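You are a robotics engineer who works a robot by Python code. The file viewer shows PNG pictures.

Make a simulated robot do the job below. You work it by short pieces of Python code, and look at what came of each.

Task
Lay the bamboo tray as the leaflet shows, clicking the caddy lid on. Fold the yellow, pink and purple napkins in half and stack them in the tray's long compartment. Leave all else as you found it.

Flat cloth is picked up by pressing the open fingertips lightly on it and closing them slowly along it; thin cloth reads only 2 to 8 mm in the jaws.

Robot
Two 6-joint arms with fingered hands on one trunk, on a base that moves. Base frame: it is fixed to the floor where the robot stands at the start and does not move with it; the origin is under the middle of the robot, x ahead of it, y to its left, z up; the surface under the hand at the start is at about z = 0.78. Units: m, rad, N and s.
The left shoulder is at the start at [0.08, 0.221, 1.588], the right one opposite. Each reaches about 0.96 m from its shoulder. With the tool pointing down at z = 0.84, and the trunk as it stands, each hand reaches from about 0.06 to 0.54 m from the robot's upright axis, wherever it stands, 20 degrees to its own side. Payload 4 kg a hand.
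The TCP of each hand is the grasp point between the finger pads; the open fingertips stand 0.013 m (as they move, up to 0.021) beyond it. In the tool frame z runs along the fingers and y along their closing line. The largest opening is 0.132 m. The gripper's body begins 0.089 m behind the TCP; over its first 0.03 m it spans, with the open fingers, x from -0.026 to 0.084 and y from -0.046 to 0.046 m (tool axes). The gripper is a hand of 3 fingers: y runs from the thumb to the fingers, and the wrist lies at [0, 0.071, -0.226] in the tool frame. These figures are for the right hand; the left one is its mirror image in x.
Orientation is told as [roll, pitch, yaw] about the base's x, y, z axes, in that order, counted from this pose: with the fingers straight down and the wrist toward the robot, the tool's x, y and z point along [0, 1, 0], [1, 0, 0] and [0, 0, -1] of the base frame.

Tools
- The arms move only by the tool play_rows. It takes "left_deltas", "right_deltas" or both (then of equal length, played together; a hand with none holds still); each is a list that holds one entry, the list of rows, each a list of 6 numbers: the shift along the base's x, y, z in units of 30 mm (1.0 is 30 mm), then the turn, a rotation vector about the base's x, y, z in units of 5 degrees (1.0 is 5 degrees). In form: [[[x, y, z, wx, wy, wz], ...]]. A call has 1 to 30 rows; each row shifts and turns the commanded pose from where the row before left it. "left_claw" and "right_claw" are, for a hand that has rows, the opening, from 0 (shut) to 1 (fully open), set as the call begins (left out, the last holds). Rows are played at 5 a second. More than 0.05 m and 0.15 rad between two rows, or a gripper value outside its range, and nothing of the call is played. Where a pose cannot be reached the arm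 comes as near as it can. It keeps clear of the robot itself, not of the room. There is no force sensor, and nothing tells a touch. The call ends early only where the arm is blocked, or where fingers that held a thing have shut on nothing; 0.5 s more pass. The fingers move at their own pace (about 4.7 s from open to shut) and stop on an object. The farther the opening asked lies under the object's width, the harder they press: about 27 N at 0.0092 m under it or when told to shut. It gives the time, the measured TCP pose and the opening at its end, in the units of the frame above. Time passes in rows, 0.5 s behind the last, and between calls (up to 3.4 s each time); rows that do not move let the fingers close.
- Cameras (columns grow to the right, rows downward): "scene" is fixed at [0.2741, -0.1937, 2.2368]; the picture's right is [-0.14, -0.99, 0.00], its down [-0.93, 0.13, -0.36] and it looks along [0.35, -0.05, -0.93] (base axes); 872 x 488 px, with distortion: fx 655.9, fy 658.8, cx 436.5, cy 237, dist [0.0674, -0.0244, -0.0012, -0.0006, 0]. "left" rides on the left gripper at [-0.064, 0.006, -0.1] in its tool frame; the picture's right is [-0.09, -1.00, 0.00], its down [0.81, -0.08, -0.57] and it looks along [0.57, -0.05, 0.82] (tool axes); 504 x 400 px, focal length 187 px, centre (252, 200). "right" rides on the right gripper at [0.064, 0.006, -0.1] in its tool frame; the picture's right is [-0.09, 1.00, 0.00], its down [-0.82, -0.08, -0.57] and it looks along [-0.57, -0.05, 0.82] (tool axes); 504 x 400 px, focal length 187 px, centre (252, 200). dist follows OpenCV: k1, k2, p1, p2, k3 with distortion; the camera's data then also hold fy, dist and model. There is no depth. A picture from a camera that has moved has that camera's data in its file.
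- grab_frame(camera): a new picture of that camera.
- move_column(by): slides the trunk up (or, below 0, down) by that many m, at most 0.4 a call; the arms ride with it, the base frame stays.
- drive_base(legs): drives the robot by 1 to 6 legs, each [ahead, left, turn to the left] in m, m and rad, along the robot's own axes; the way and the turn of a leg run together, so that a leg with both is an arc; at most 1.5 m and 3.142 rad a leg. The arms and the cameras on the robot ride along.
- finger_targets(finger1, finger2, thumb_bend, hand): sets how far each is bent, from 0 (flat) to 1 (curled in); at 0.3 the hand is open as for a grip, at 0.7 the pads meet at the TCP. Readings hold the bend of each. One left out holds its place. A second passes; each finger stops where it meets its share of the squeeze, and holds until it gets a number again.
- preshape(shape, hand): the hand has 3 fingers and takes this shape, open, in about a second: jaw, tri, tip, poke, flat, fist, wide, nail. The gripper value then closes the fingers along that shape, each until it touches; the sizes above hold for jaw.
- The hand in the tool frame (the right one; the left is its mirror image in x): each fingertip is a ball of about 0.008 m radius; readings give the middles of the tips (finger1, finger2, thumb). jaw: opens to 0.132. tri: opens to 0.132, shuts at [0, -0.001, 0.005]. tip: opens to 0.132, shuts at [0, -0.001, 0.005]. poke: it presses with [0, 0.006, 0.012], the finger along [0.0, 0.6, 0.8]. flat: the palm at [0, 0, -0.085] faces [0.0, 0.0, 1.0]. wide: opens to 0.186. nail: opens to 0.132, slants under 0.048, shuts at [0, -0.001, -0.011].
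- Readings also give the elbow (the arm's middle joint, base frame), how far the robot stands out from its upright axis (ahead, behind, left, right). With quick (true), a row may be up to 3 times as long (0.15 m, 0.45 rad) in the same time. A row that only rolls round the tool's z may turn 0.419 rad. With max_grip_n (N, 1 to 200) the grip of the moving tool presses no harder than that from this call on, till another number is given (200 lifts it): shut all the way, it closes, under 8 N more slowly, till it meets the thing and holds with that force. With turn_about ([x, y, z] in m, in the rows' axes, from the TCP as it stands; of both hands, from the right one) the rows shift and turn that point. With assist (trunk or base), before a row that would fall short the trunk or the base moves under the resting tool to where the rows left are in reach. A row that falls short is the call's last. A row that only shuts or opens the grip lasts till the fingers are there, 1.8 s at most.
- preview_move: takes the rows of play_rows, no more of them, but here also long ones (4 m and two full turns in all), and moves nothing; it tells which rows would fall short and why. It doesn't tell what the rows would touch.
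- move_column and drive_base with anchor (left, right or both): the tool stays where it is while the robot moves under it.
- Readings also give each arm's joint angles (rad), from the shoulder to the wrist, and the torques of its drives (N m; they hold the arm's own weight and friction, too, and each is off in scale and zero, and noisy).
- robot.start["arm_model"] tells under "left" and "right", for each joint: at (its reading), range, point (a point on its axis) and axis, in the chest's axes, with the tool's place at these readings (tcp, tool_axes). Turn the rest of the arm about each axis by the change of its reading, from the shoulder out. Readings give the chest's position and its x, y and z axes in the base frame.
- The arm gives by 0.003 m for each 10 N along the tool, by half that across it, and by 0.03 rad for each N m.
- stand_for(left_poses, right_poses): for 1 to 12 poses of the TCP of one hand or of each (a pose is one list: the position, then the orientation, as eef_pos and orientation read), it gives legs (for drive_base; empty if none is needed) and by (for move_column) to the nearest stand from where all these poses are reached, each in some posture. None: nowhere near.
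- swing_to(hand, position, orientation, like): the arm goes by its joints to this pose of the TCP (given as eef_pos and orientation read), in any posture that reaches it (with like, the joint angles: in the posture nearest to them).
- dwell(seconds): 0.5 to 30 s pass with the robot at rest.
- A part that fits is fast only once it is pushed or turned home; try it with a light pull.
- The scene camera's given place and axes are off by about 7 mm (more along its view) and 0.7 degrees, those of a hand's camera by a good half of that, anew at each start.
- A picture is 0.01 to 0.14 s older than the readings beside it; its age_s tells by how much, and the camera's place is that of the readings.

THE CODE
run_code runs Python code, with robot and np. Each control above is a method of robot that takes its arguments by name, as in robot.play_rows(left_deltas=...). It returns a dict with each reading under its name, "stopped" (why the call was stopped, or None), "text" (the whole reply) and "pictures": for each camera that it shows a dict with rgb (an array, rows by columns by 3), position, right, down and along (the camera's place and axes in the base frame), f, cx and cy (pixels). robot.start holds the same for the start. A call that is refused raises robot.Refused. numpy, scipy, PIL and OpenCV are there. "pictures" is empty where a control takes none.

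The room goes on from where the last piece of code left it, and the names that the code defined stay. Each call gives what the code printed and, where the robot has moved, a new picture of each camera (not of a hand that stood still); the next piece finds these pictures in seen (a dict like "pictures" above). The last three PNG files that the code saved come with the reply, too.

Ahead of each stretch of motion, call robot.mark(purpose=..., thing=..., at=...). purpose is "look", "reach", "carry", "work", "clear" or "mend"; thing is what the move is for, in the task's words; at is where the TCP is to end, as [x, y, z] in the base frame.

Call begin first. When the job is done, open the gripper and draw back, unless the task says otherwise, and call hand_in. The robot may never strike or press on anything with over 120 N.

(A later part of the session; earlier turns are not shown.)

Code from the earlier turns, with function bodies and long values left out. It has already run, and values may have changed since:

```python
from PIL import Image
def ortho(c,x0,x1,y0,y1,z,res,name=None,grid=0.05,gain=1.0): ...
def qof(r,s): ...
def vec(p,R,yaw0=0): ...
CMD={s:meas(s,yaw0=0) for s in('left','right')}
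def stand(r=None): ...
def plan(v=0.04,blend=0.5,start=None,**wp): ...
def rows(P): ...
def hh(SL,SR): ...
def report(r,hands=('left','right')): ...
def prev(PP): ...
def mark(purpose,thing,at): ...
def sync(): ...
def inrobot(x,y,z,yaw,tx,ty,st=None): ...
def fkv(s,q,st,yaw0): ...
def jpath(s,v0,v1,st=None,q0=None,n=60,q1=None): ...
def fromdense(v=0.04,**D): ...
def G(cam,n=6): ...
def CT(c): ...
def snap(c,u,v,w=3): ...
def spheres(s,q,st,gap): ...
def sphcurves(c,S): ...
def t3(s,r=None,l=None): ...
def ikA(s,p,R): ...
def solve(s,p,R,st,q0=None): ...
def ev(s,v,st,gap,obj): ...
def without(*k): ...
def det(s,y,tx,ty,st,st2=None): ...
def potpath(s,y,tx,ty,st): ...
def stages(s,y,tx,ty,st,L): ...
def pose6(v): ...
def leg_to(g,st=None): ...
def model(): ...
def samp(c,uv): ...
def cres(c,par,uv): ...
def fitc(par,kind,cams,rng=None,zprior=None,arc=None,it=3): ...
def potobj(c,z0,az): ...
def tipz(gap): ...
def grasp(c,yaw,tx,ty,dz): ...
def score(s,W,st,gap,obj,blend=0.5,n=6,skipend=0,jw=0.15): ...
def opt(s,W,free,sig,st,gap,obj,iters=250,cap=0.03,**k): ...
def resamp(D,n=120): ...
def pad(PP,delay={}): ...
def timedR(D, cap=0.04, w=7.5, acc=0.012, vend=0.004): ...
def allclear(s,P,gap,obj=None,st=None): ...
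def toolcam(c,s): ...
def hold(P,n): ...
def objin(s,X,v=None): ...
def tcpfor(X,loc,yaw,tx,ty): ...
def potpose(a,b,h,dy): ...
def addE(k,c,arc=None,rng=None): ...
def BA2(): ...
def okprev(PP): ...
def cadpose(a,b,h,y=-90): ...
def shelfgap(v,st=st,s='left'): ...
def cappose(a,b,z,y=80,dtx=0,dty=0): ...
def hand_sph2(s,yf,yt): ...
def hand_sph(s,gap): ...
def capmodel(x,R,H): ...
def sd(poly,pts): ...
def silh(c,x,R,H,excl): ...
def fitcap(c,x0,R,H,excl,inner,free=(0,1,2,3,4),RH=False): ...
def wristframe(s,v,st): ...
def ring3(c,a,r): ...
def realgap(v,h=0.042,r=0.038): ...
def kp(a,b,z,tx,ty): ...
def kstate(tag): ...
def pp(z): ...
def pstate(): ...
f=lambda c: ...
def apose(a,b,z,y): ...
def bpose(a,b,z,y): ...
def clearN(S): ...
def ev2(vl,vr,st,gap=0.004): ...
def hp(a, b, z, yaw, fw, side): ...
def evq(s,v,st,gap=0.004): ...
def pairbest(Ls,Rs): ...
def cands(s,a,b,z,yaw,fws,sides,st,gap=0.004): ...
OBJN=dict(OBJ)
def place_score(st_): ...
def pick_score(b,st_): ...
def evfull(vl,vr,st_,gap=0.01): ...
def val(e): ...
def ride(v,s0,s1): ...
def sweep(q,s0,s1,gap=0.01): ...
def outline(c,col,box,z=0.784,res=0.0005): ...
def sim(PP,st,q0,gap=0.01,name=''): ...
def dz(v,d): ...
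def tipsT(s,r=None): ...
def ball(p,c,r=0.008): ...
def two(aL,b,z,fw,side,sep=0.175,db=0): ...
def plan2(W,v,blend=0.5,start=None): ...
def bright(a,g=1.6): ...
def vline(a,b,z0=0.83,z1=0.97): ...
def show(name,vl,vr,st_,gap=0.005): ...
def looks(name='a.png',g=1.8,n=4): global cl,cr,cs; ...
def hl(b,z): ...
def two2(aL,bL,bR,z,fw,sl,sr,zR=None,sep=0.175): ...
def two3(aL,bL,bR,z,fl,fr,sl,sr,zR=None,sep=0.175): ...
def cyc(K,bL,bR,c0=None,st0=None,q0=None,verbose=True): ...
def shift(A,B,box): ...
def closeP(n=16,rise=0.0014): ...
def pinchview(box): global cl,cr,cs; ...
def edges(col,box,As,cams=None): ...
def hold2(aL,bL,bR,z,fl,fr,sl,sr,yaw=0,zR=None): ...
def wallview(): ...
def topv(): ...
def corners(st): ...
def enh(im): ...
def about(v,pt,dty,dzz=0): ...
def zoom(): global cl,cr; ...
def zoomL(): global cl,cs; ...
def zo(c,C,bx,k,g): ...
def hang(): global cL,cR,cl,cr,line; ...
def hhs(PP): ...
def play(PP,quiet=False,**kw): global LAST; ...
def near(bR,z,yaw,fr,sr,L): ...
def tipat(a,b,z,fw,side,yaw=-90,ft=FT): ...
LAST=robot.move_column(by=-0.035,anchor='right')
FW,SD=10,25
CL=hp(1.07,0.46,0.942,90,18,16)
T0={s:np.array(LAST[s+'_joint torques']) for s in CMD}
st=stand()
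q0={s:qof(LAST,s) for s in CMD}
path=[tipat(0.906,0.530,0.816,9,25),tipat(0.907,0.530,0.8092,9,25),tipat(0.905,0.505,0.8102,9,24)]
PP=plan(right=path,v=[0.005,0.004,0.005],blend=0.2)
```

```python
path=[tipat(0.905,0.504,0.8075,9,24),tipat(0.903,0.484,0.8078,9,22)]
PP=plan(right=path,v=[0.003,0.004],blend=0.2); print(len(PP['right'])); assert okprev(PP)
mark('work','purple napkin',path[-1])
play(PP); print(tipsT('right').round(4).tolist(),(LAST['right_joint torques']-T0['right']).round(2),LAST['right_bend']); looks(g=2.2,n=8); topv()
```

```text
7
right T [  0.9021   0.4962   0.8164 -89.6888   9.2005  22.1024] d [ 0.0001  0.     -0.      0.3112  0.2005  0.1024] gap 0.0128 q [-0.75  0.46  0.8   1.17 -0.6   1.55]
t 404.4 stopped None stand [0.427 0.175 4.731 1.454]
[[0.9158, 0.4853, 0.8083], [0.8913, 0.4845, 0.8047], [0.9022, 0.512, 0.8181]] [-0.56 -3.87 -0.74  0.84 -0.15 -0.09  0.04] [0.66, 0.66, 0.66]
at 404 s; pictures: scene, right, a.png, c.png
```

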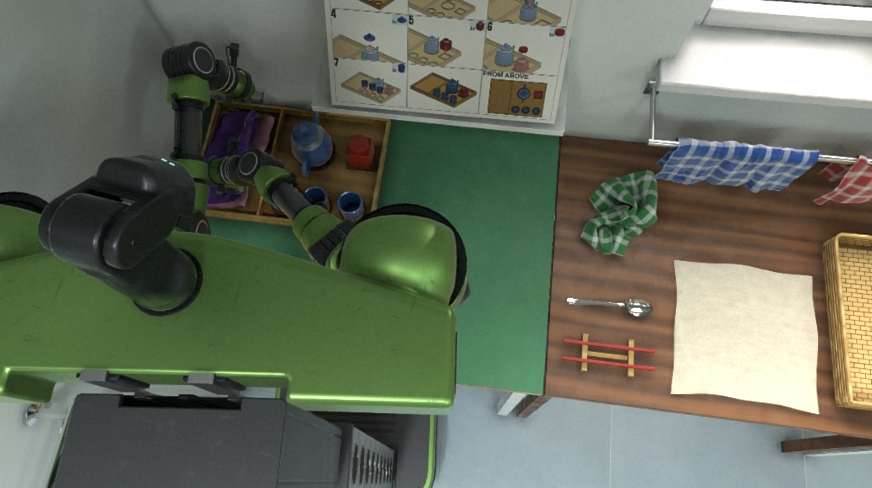

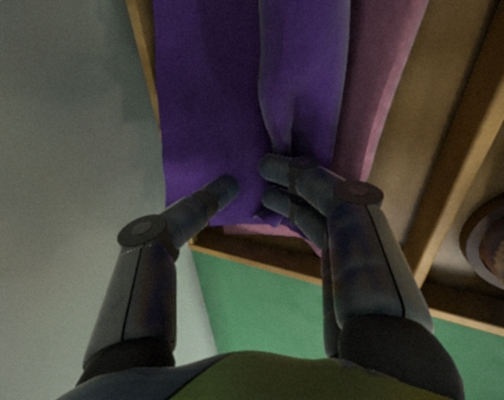

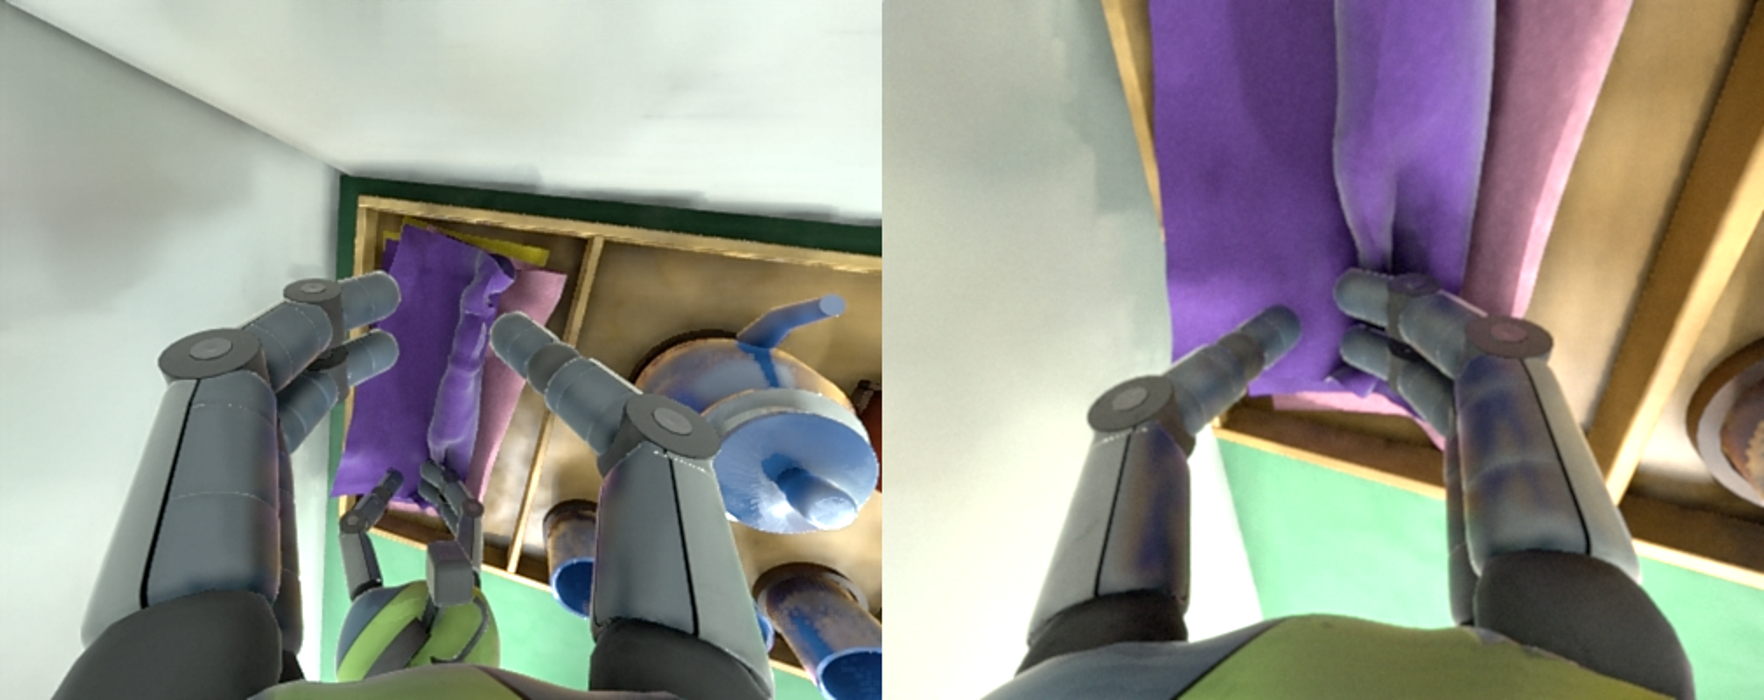

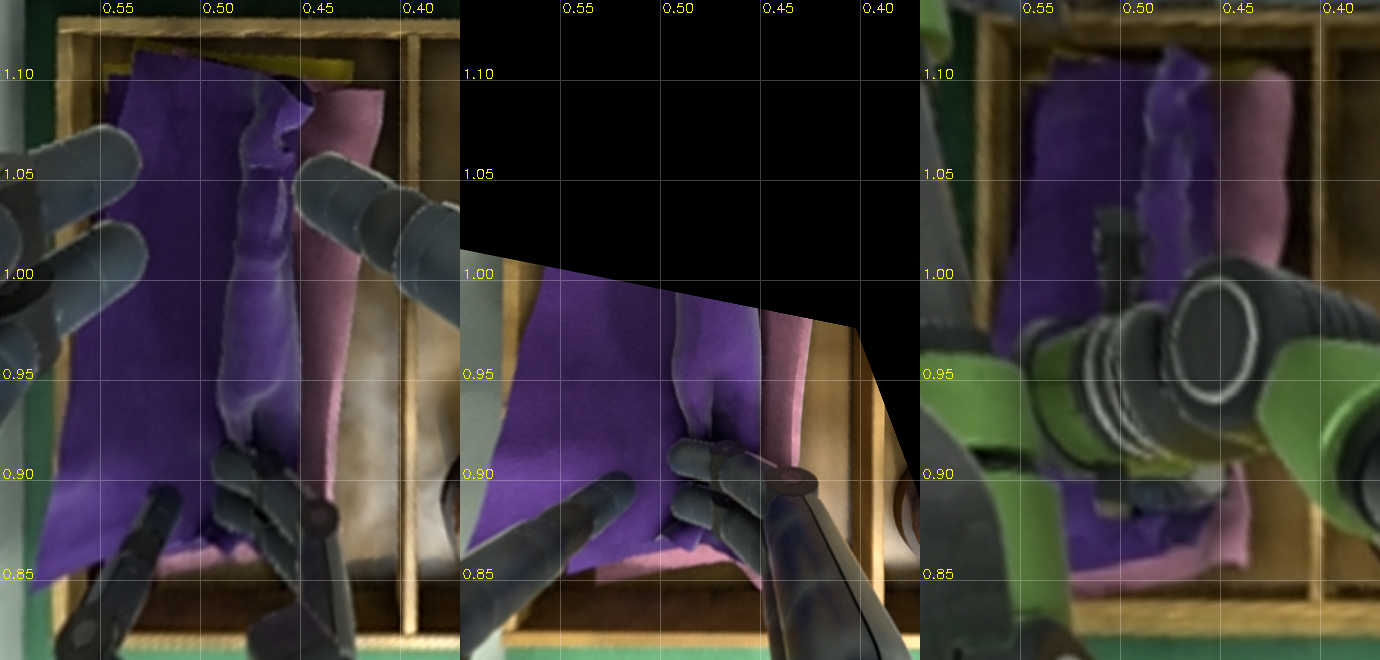

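```python
st=stand(); q0={s:qof(LAST,s) for s in CMD}
path=[tipat(0.901,0.462,0.8082,9,18)]
PP=plan(right=path,v=[0.004]); print(len(PP['right'])); allclear('right',PP['right'],0.013,obj=OBJN); assert okprev(PP)
mark('work','purple napkin',path[-1])
play(PP); print(tipsT('right').round(4).tolist(),(LAST['right_joint torques']-T0['right']).round(2),LAST['right_bend']); looks(g=2.2,n=8); topv()
```

```text
7
right rows 6 jmarg 0.76 {'tray': 0.007, 'top': 0.014, 'r1': 0.029}
right T [  0.9005   0.4749   0.8155 -89.7036   9.0805  18.1847] d [ 0.0003  0.0002 -0.0004  0.2964  0.0805  0.1847] gap 0.0128 q [-0.74  0.42  0.91  0.98 -0.64  1.72]
t 405.9 stopped None stand [0.427 0.175 4.731 1.454]
[[0.914, 0.4635, 0.8081], [0.8896, 0.4626, 0.8046], [0.9006, 0.4909, 0.8161]] [ 0.33 -3.35 -0.43  0.89 -0.18  0.18  0.07] [0.66, 0.66, 0.66]
at 406 s; pictures: scene, right, a.png, c.png
```

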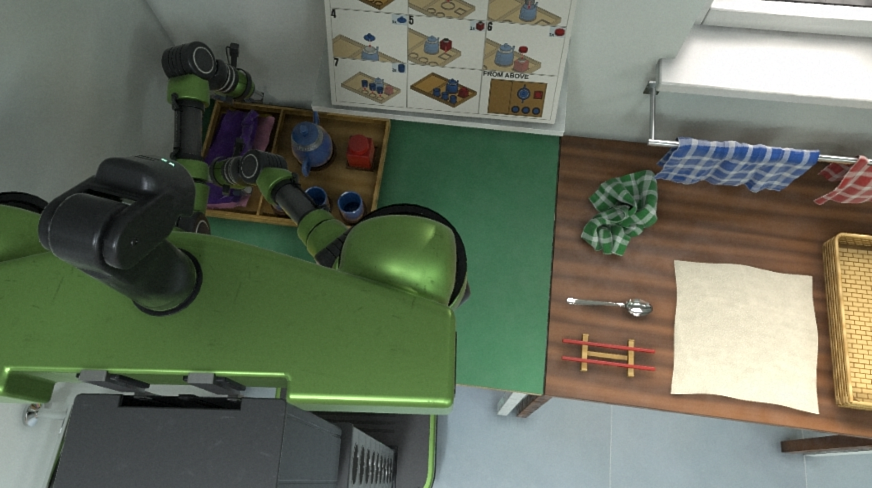

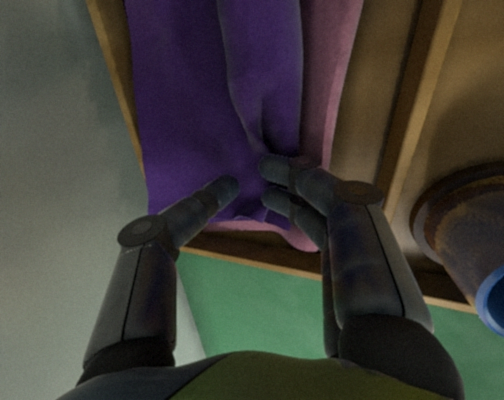

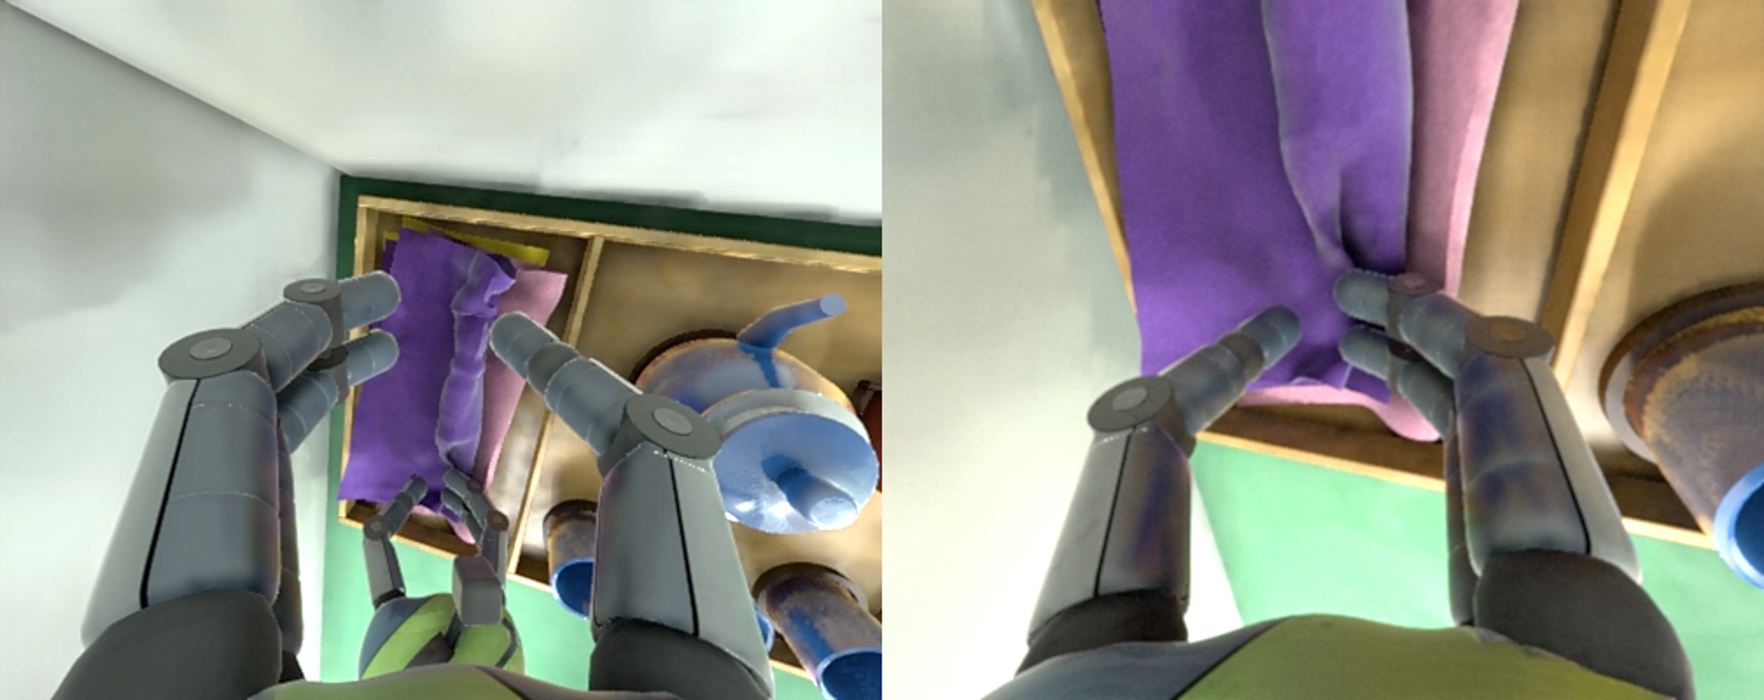

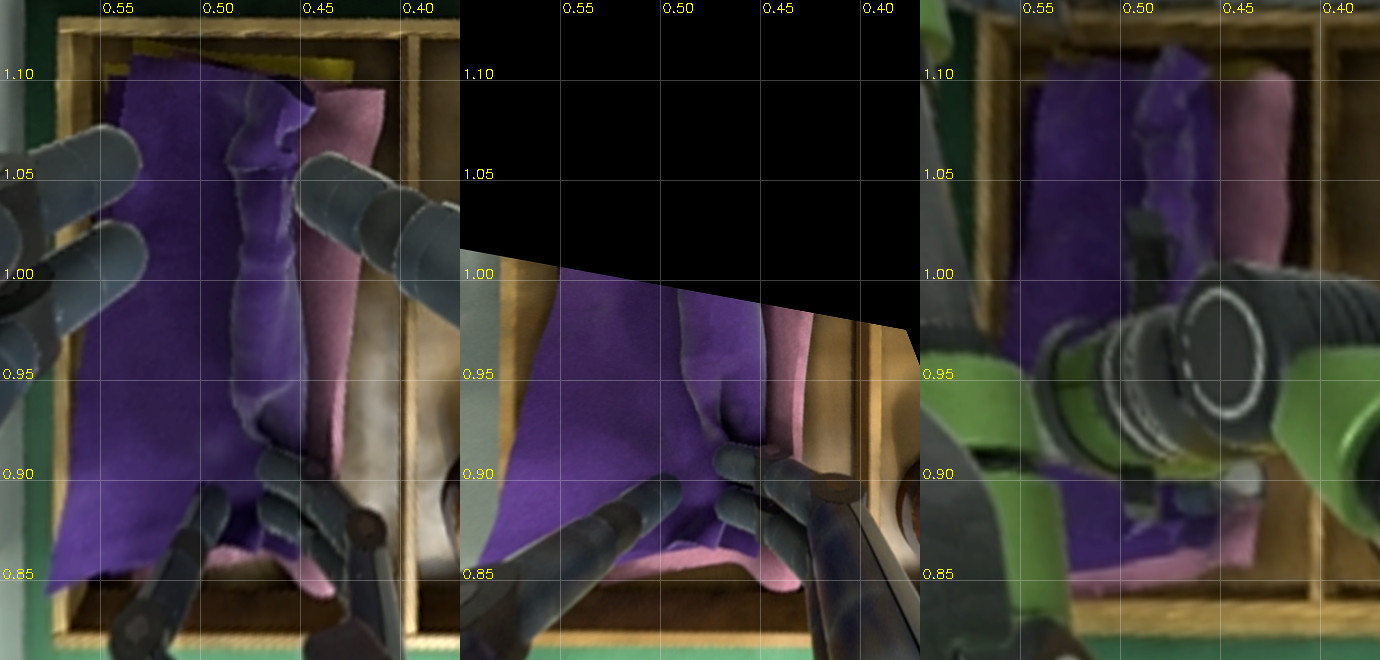

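```python
cl=G('left',16); cr=G('right',16); cs=G('scene',16)
a=enh(np.array(Image.fromarray(bright(cl['rgb'][110:320,180:330],2.4)).resize((750,1050),Image.BICUBIC)))
b=enh(np.array(Image.fromarray(bright(cr['rgb'][0:270,110:370],2.4)).resize((1011,1050),Image.BICUBIC)))
Image.fromarray(np.hstack([a,b])).save('a.png')
cL=CT(cl); cR=CT(cr); cS=CT(cs); print(cL['position'],cR['position'])
Image.fromarray(np.vstack([np.hstack([ortho(c,0.92,1.13,0.42,0.52,z,0.0004,grid=0.02,gain=2.2) for c in (cL,cR,cS)]) for z in (0.815,0.835)])).save('c.png')
```

```text
[1.0994 0.4368 1.0507] [0.9458 0.4356 0.9178]
at 406 s; pictures: a.png, c.png
```

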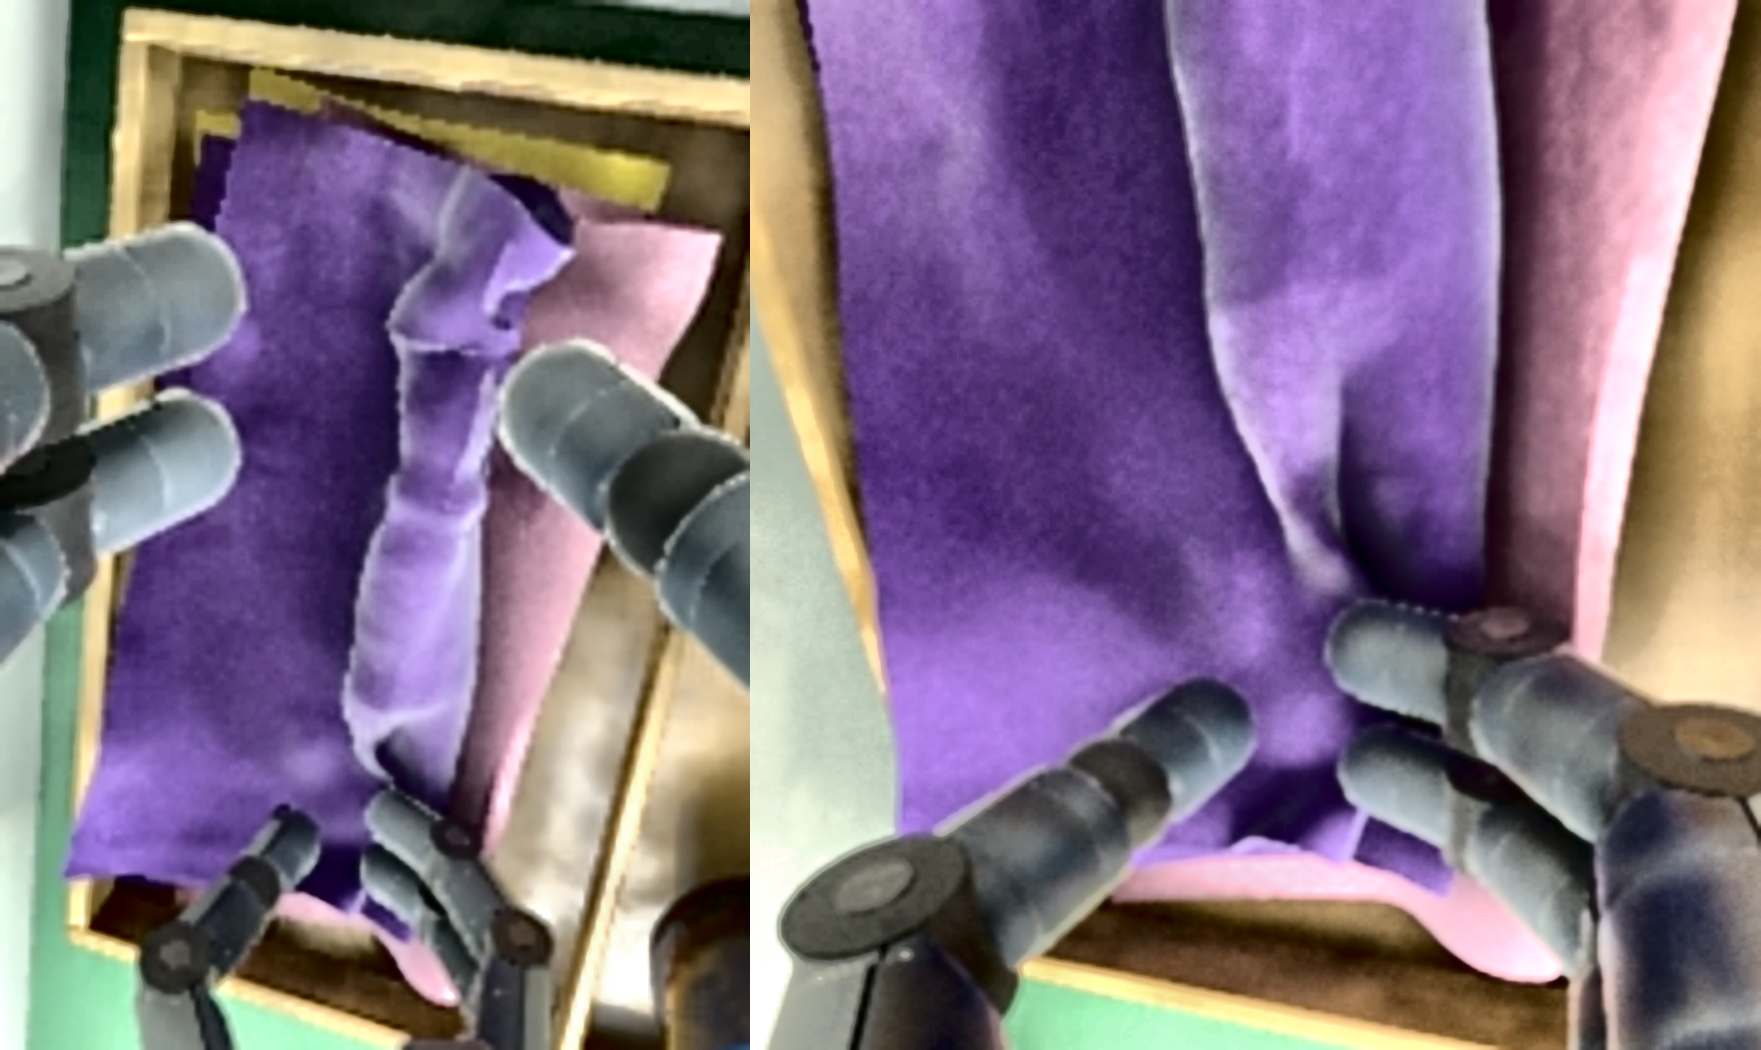

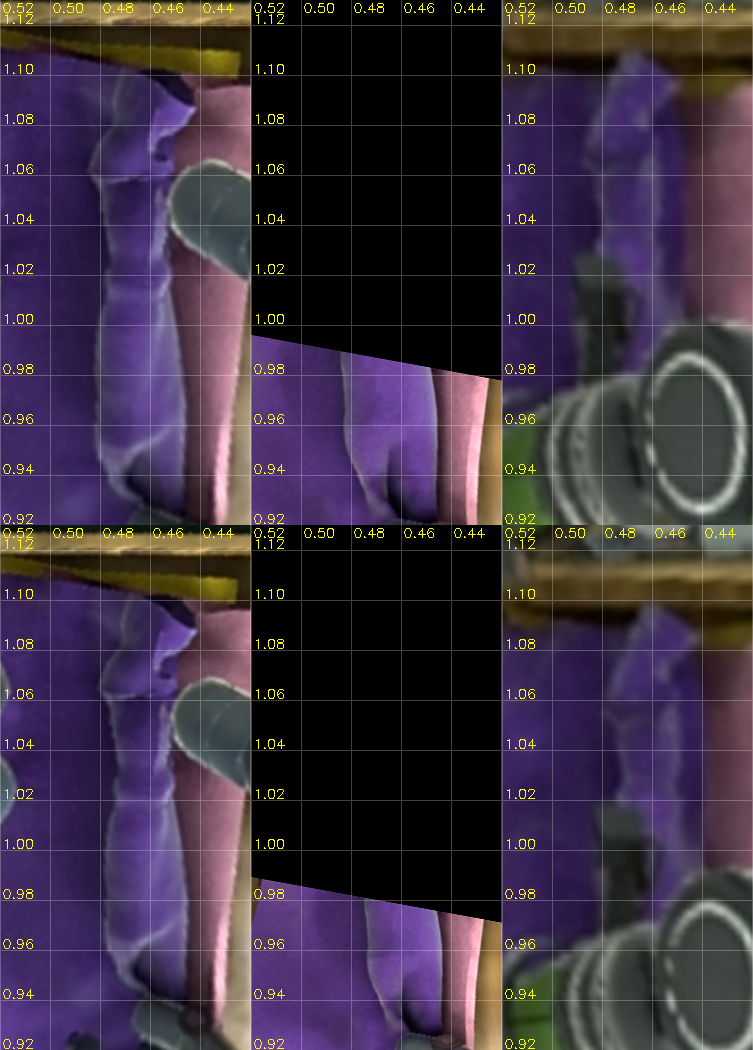

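```python
st=stand(); q0={s:qof(LAST,s) for s in CMD}
path=[tipat(0.901,0.460,0.835,9,18),tipat(0.915,0.482,0.853,10,21),tipat(0.942,0.507,0.846,10,24),tipat(0.944,0.507,0.8082,10,24),tipat(0.942,0.484,0.8082,10,22)]
PP=plan(right=path,v=[0.008,0.012,0.012,0.008,0.004],blend=0.25); P2=dict(PP,left=np.tile(CMD['left'],(len(PP['right']),1))); sim(P2,st,q0,0.02); print(hhs(P2))
allclear('right',PP['right'],0.013,obj=OBJN); print(okprev(PP))
```

```text
rows 19 r clr 0.028 r1@1 jm 0.26 err 0.0002 dq 0.14 | l clr 0.026 back@0 jm 0.42 err 0.0000 dq 0.00 hh 0.036@10
[0.086 0.083 0.077 0.071 0.064 0.059 0.055 0.048 0.041 0.034 0.034 0.035 0.036 0.039 0.041 0.042 0.043 0.044 0.045 0.046]
right rows 19 jmarg -1.00 {'top': -0.049, 'tray': 0.007, 'r1': 0.029, 'leftwall': 0.044}
True
at 406 s; pictures: scene
```

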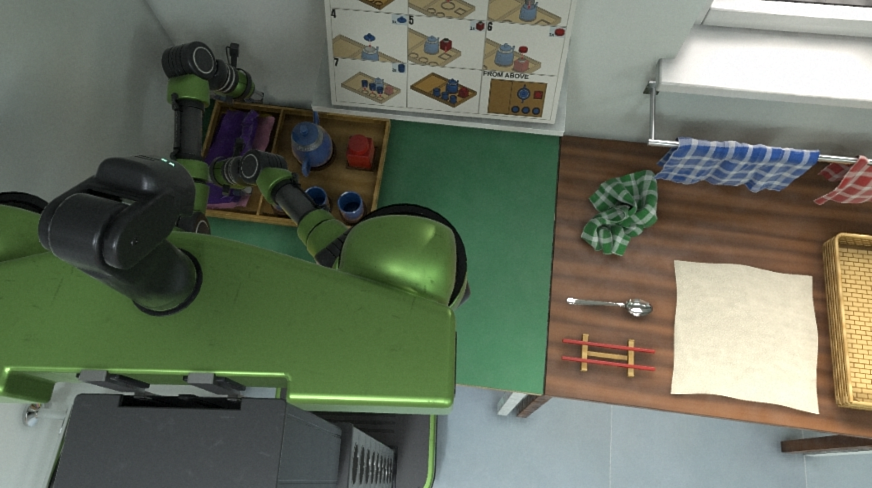

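```python
path=[tipat(0.901,0.460,0.835,9,18),tipat(0.915,0.482,0.853,11,21),tipat(0.940,0.506,0.846,13,24),tipat(0.942,0.506,0.8088,13,24),tipat(0.940,0.483,0.8088,12,22)]
PP=plan(right=path,v=[0.009,0.013,0.013,0.008,0.004],blend=0.25); P2=dict(PP,left=np.tile(CMD['left'],(len(PP['right']),1))); sim(P2,st,q0,0.02)
assert okprev(PP)
mark('work','purple napkin',path[-1])
play(PP); print(tipsT('right').round(4).tolist(),(LAST['right_joint torques']-T0['right']).round(2),LAST['right_bend']); looks(g=2.2,n=8); topv()
```

```text
rows 18 r clr 0.028 r1@1 jm 0.44 err 0.0002 dq 0.12 | l clr 0.026 back@0 jm 0.42 err 0.0000 dq 0.00 hh 0.042@8
right T [  0.9391   0.4949   0.8164 -89.7689  12.0842  22.176 ] d [ 0.0003 -0.0003 -0.001   0.2311  0.0842  0.176 ] gap 0.0128 q [-0.71  0.55  0.65  1.28 -0.58  1.37]
t 409.8 stopped None stand [0.427 0.175 4.731 1.454]
[[0.953, 0.4839, 0.809], [0.9287, 0.4834, 0.8041], [0.9392, 0.5107, 0.8181]] [-0.15 -1.79 -0.48  0.97 -0.25 -0.17  0.12] [0.66, 0.66, 0.66]
at 410 s; pictures: scene, right, a.png, c.png
```

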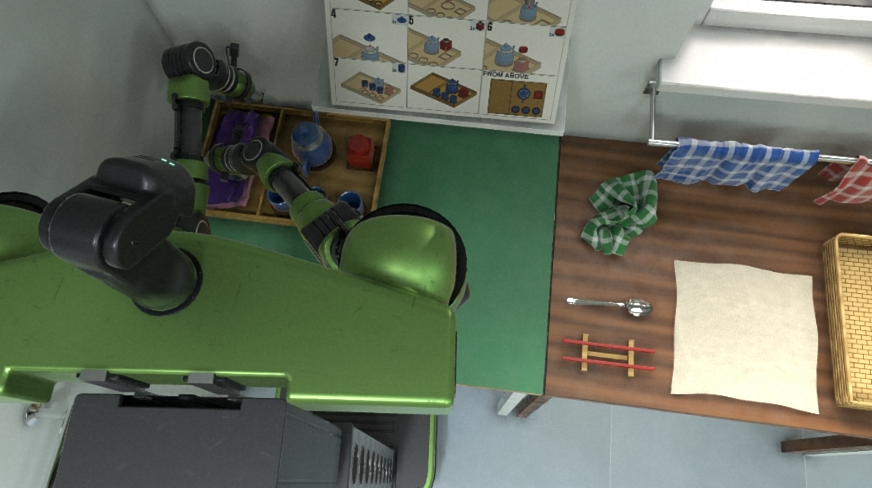

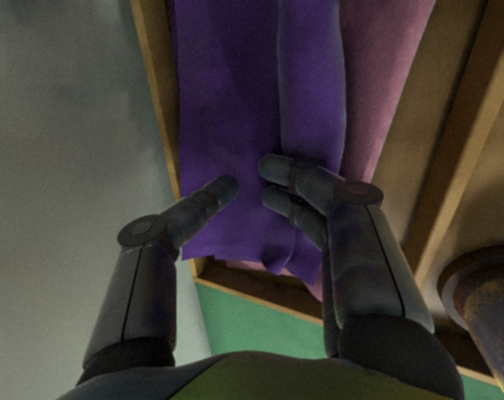

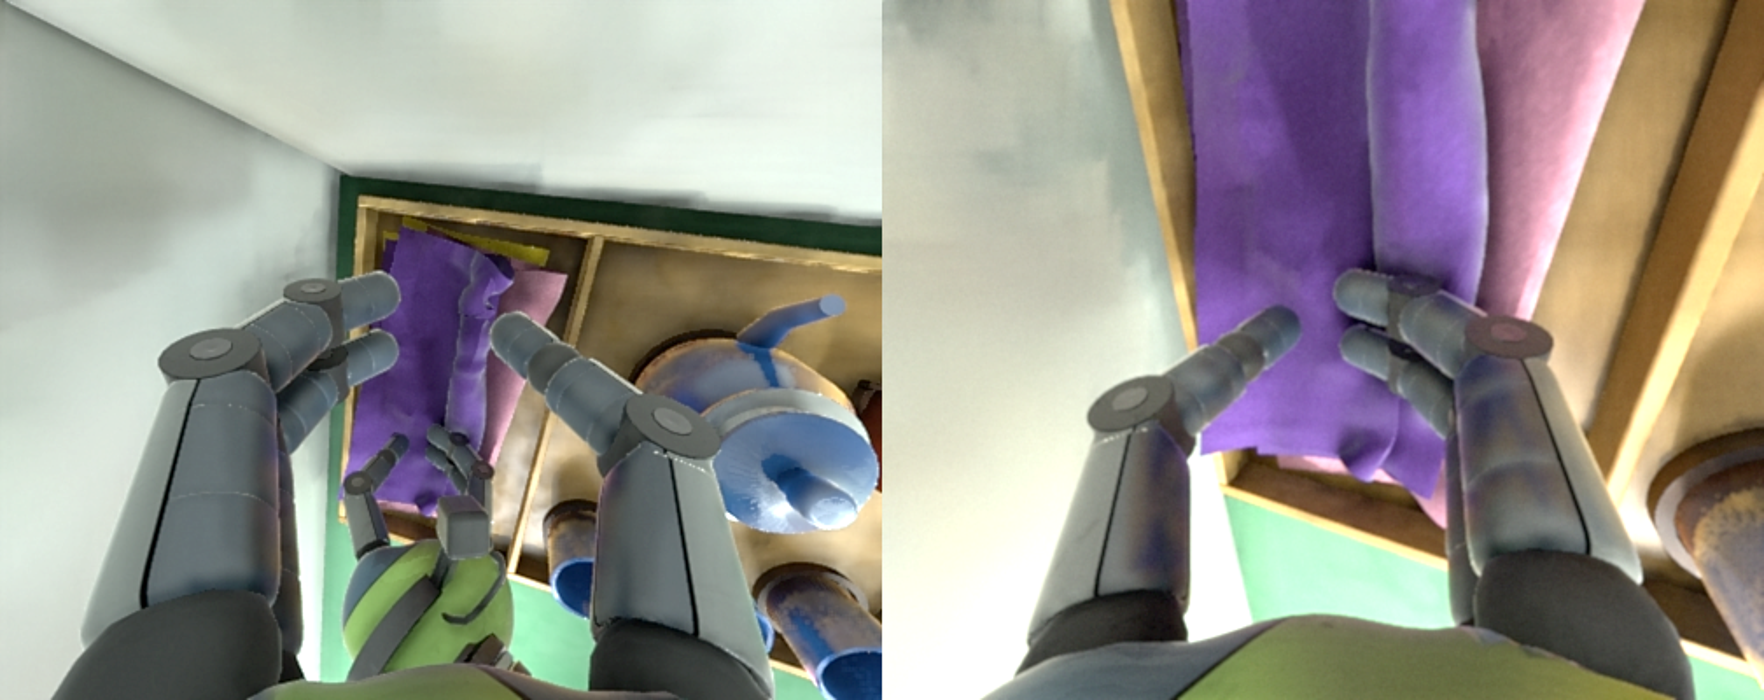

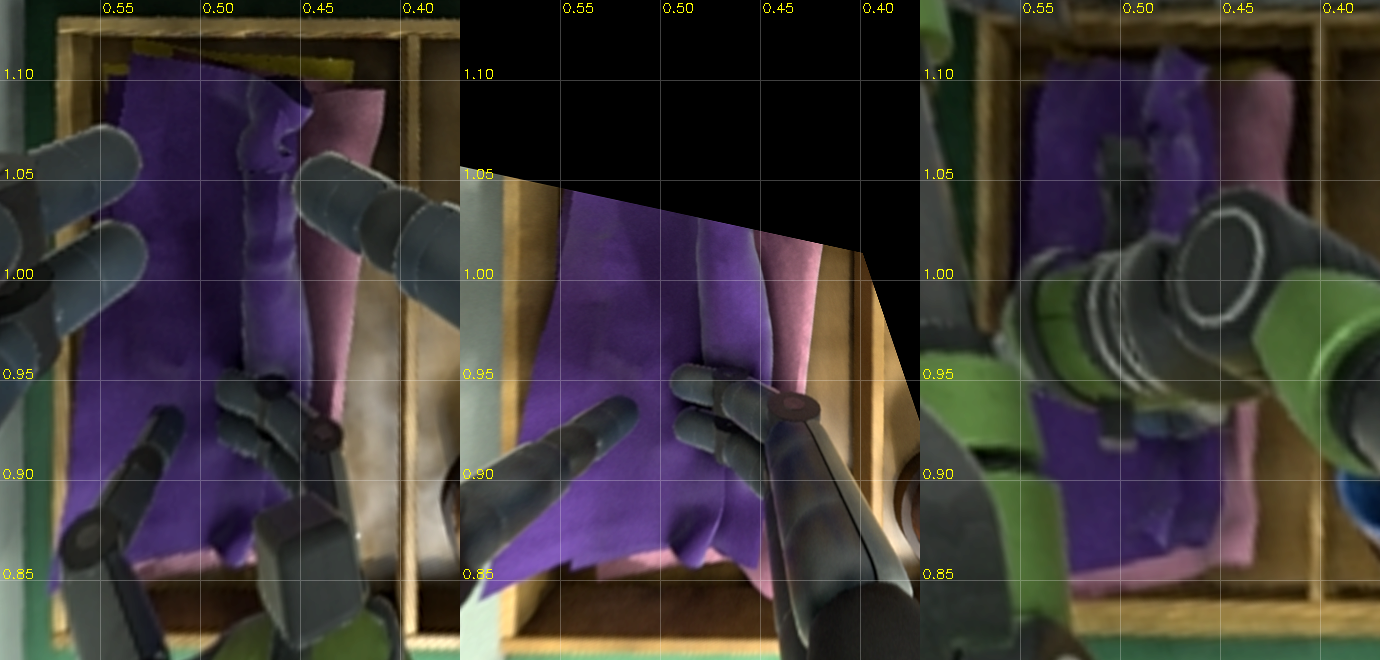

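```python
st=stand(); q0={s:qof(LAST,s) for s in CMD}
path=[tipat(0.940,0.482,0.8062,10,22),tipat(0.939,0.463,0.8062,9,19)]
PP=plan(right=path,v=[0.003,0.004],blend=0.2); allclear('right',PP['right'],0.013,obj=OBJN); assert okprev(PP)
mark('work','purple napkin',path[-1])
play(PP); print(tipsT('right').round(4).tolist(),(LAST['right_joint torques']-T0['right']).round(2),LAST['right_bend']); looks(g=2.2,n=8); topv()
```

```text
right rows 9 jmarg 0.56 {'tray': 0.005, 'top': 0.012, 'r1': 0.039}
right T [  0.9382   0.4754   0.8134 -89.6087   8.7758  18.9851] d [ 0.0001 -0.0001 -0.0008  0.3913 -0.2242 -0.0149] gap 0.0128 q [-0.69  0.54  0.7   1.13 -0.65  1.53]
t 412.2 stopped None stand [0.427 0.175 4.731 1.454]
[[0.9517, 0.4641, 0.8058], [0.9273, 0.4647, 0.8024], [0.9382, 0.4913, 0.8142]] [ 0.27 -1.43 -0.25  0.95 -0.23 -0.05  0.07] [0.66, 0.66, 0.66]
at 412 s; pictures: scene, right, a.png, c.png
```

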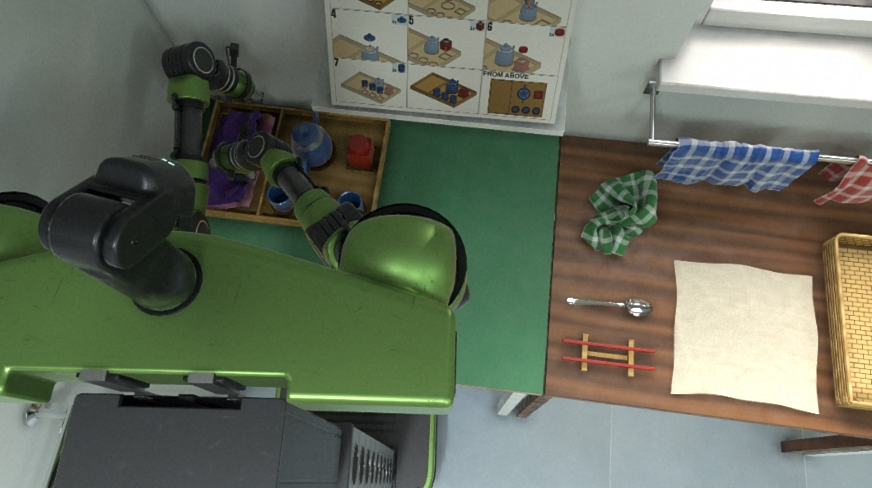

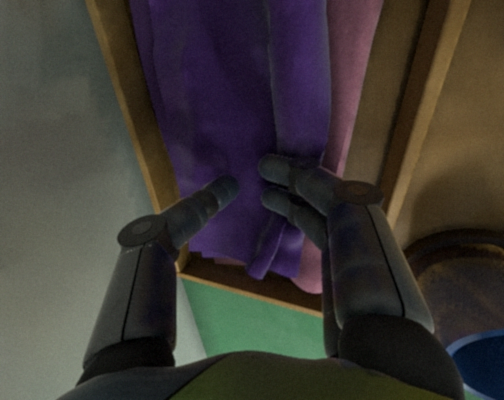

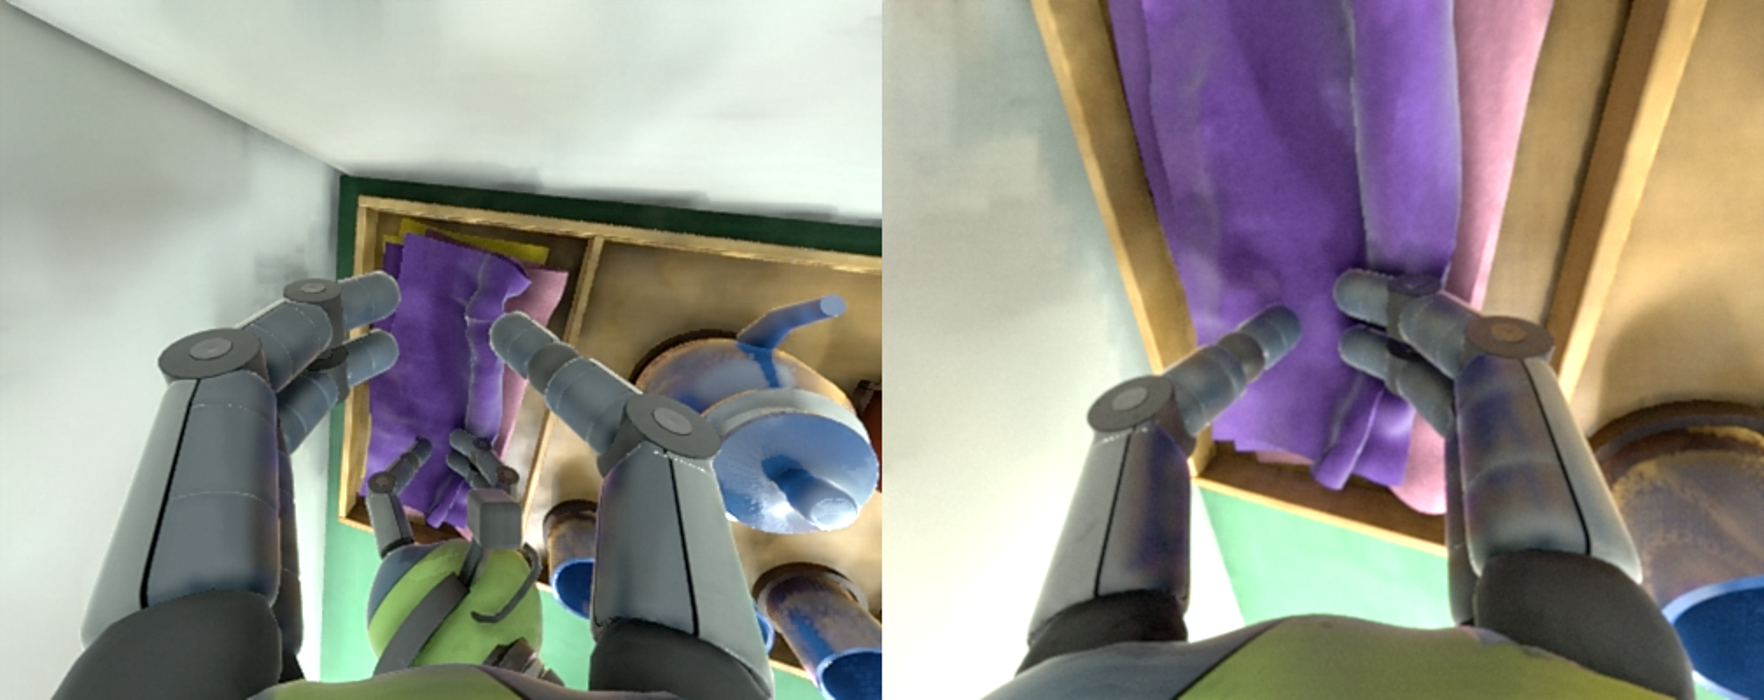

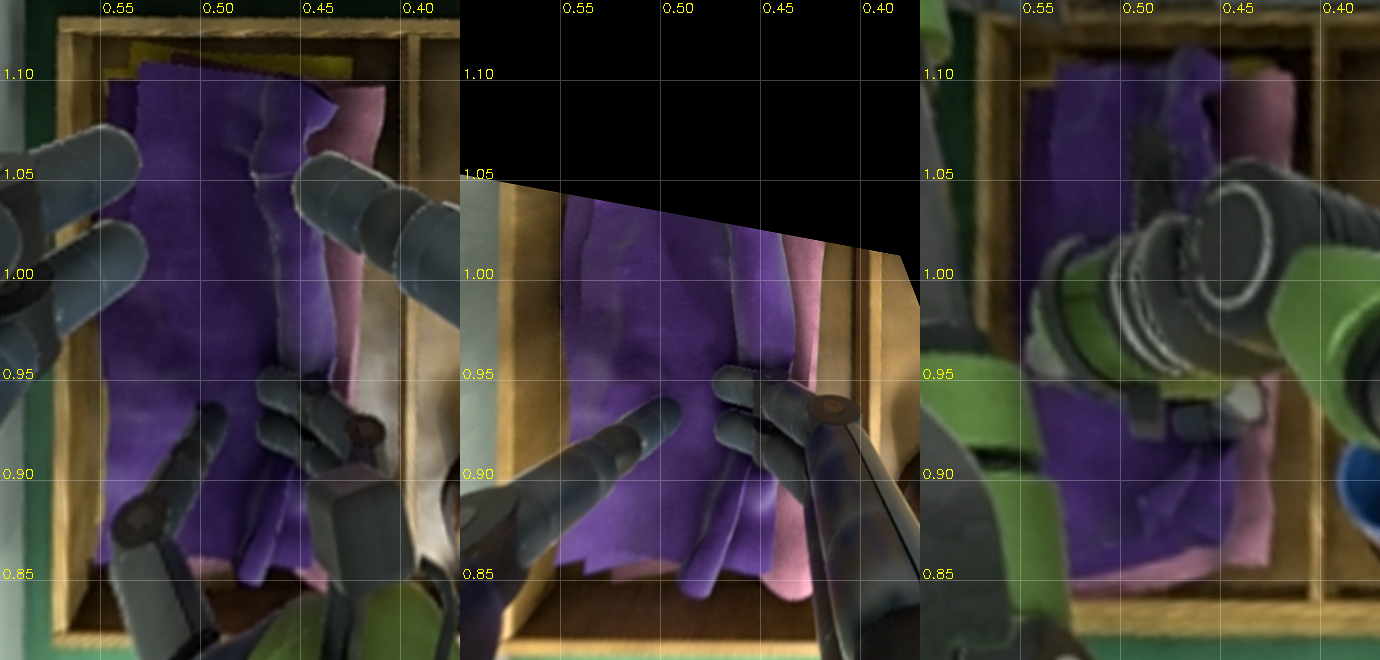

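```python
st=stand(); q0={s:qof(LAST,s) for s in CMD}
path=[tipat(0.939,0.462,0.84,9,19),hp(0.905,0.462,0.895,-90,14,21)]
PP=plan(right=path,v=[0.008,0.018]); P2=dict(PP,left=np.tile(CMD['left'],(len(PP['right']),1))); sim(P2,st,q0,0.033); assert okprev(PP)
mark('clear','purple napkin',path[-1])
play(PP); looks(g=2.2,n=12); topv()
a=enh(np.array(Image.fromarray(bright(cl['rgb'][110:320,180:330],2.4)).resize((750,1050),Image.BICUBIC)))
b=enh(np.array(Image.fromarray(bright(cr['rgb'][0:270,110:370],2.4)).resize((1011,1050),Image.BICUBIC)))
Image.fromarray(np.hstack([a,b])).save('a.png')
```

```text
rows 9 r clr 0.037 r1@1 jm 0.66 err 0.0000 dq 0.11 | l clr 0.026 back@0 jm 0.42 err 0.0000 dq 0.00 hh 0.041@7
right T [  0.9048   0.4623   0.895  -89.5657  13.9647  20.9016] d [-0.0002  0.0003 -0.      0.4343 -0.0353 -0.0984] gap 0.0128 q [-0.74  0.28  1.31  0.79 -0.75  1.94]
t 414.5 stopped None stand [0.427 0.175 4.731 1.454]
at 414 s; pictures: scene, right, c.png, a.png
```

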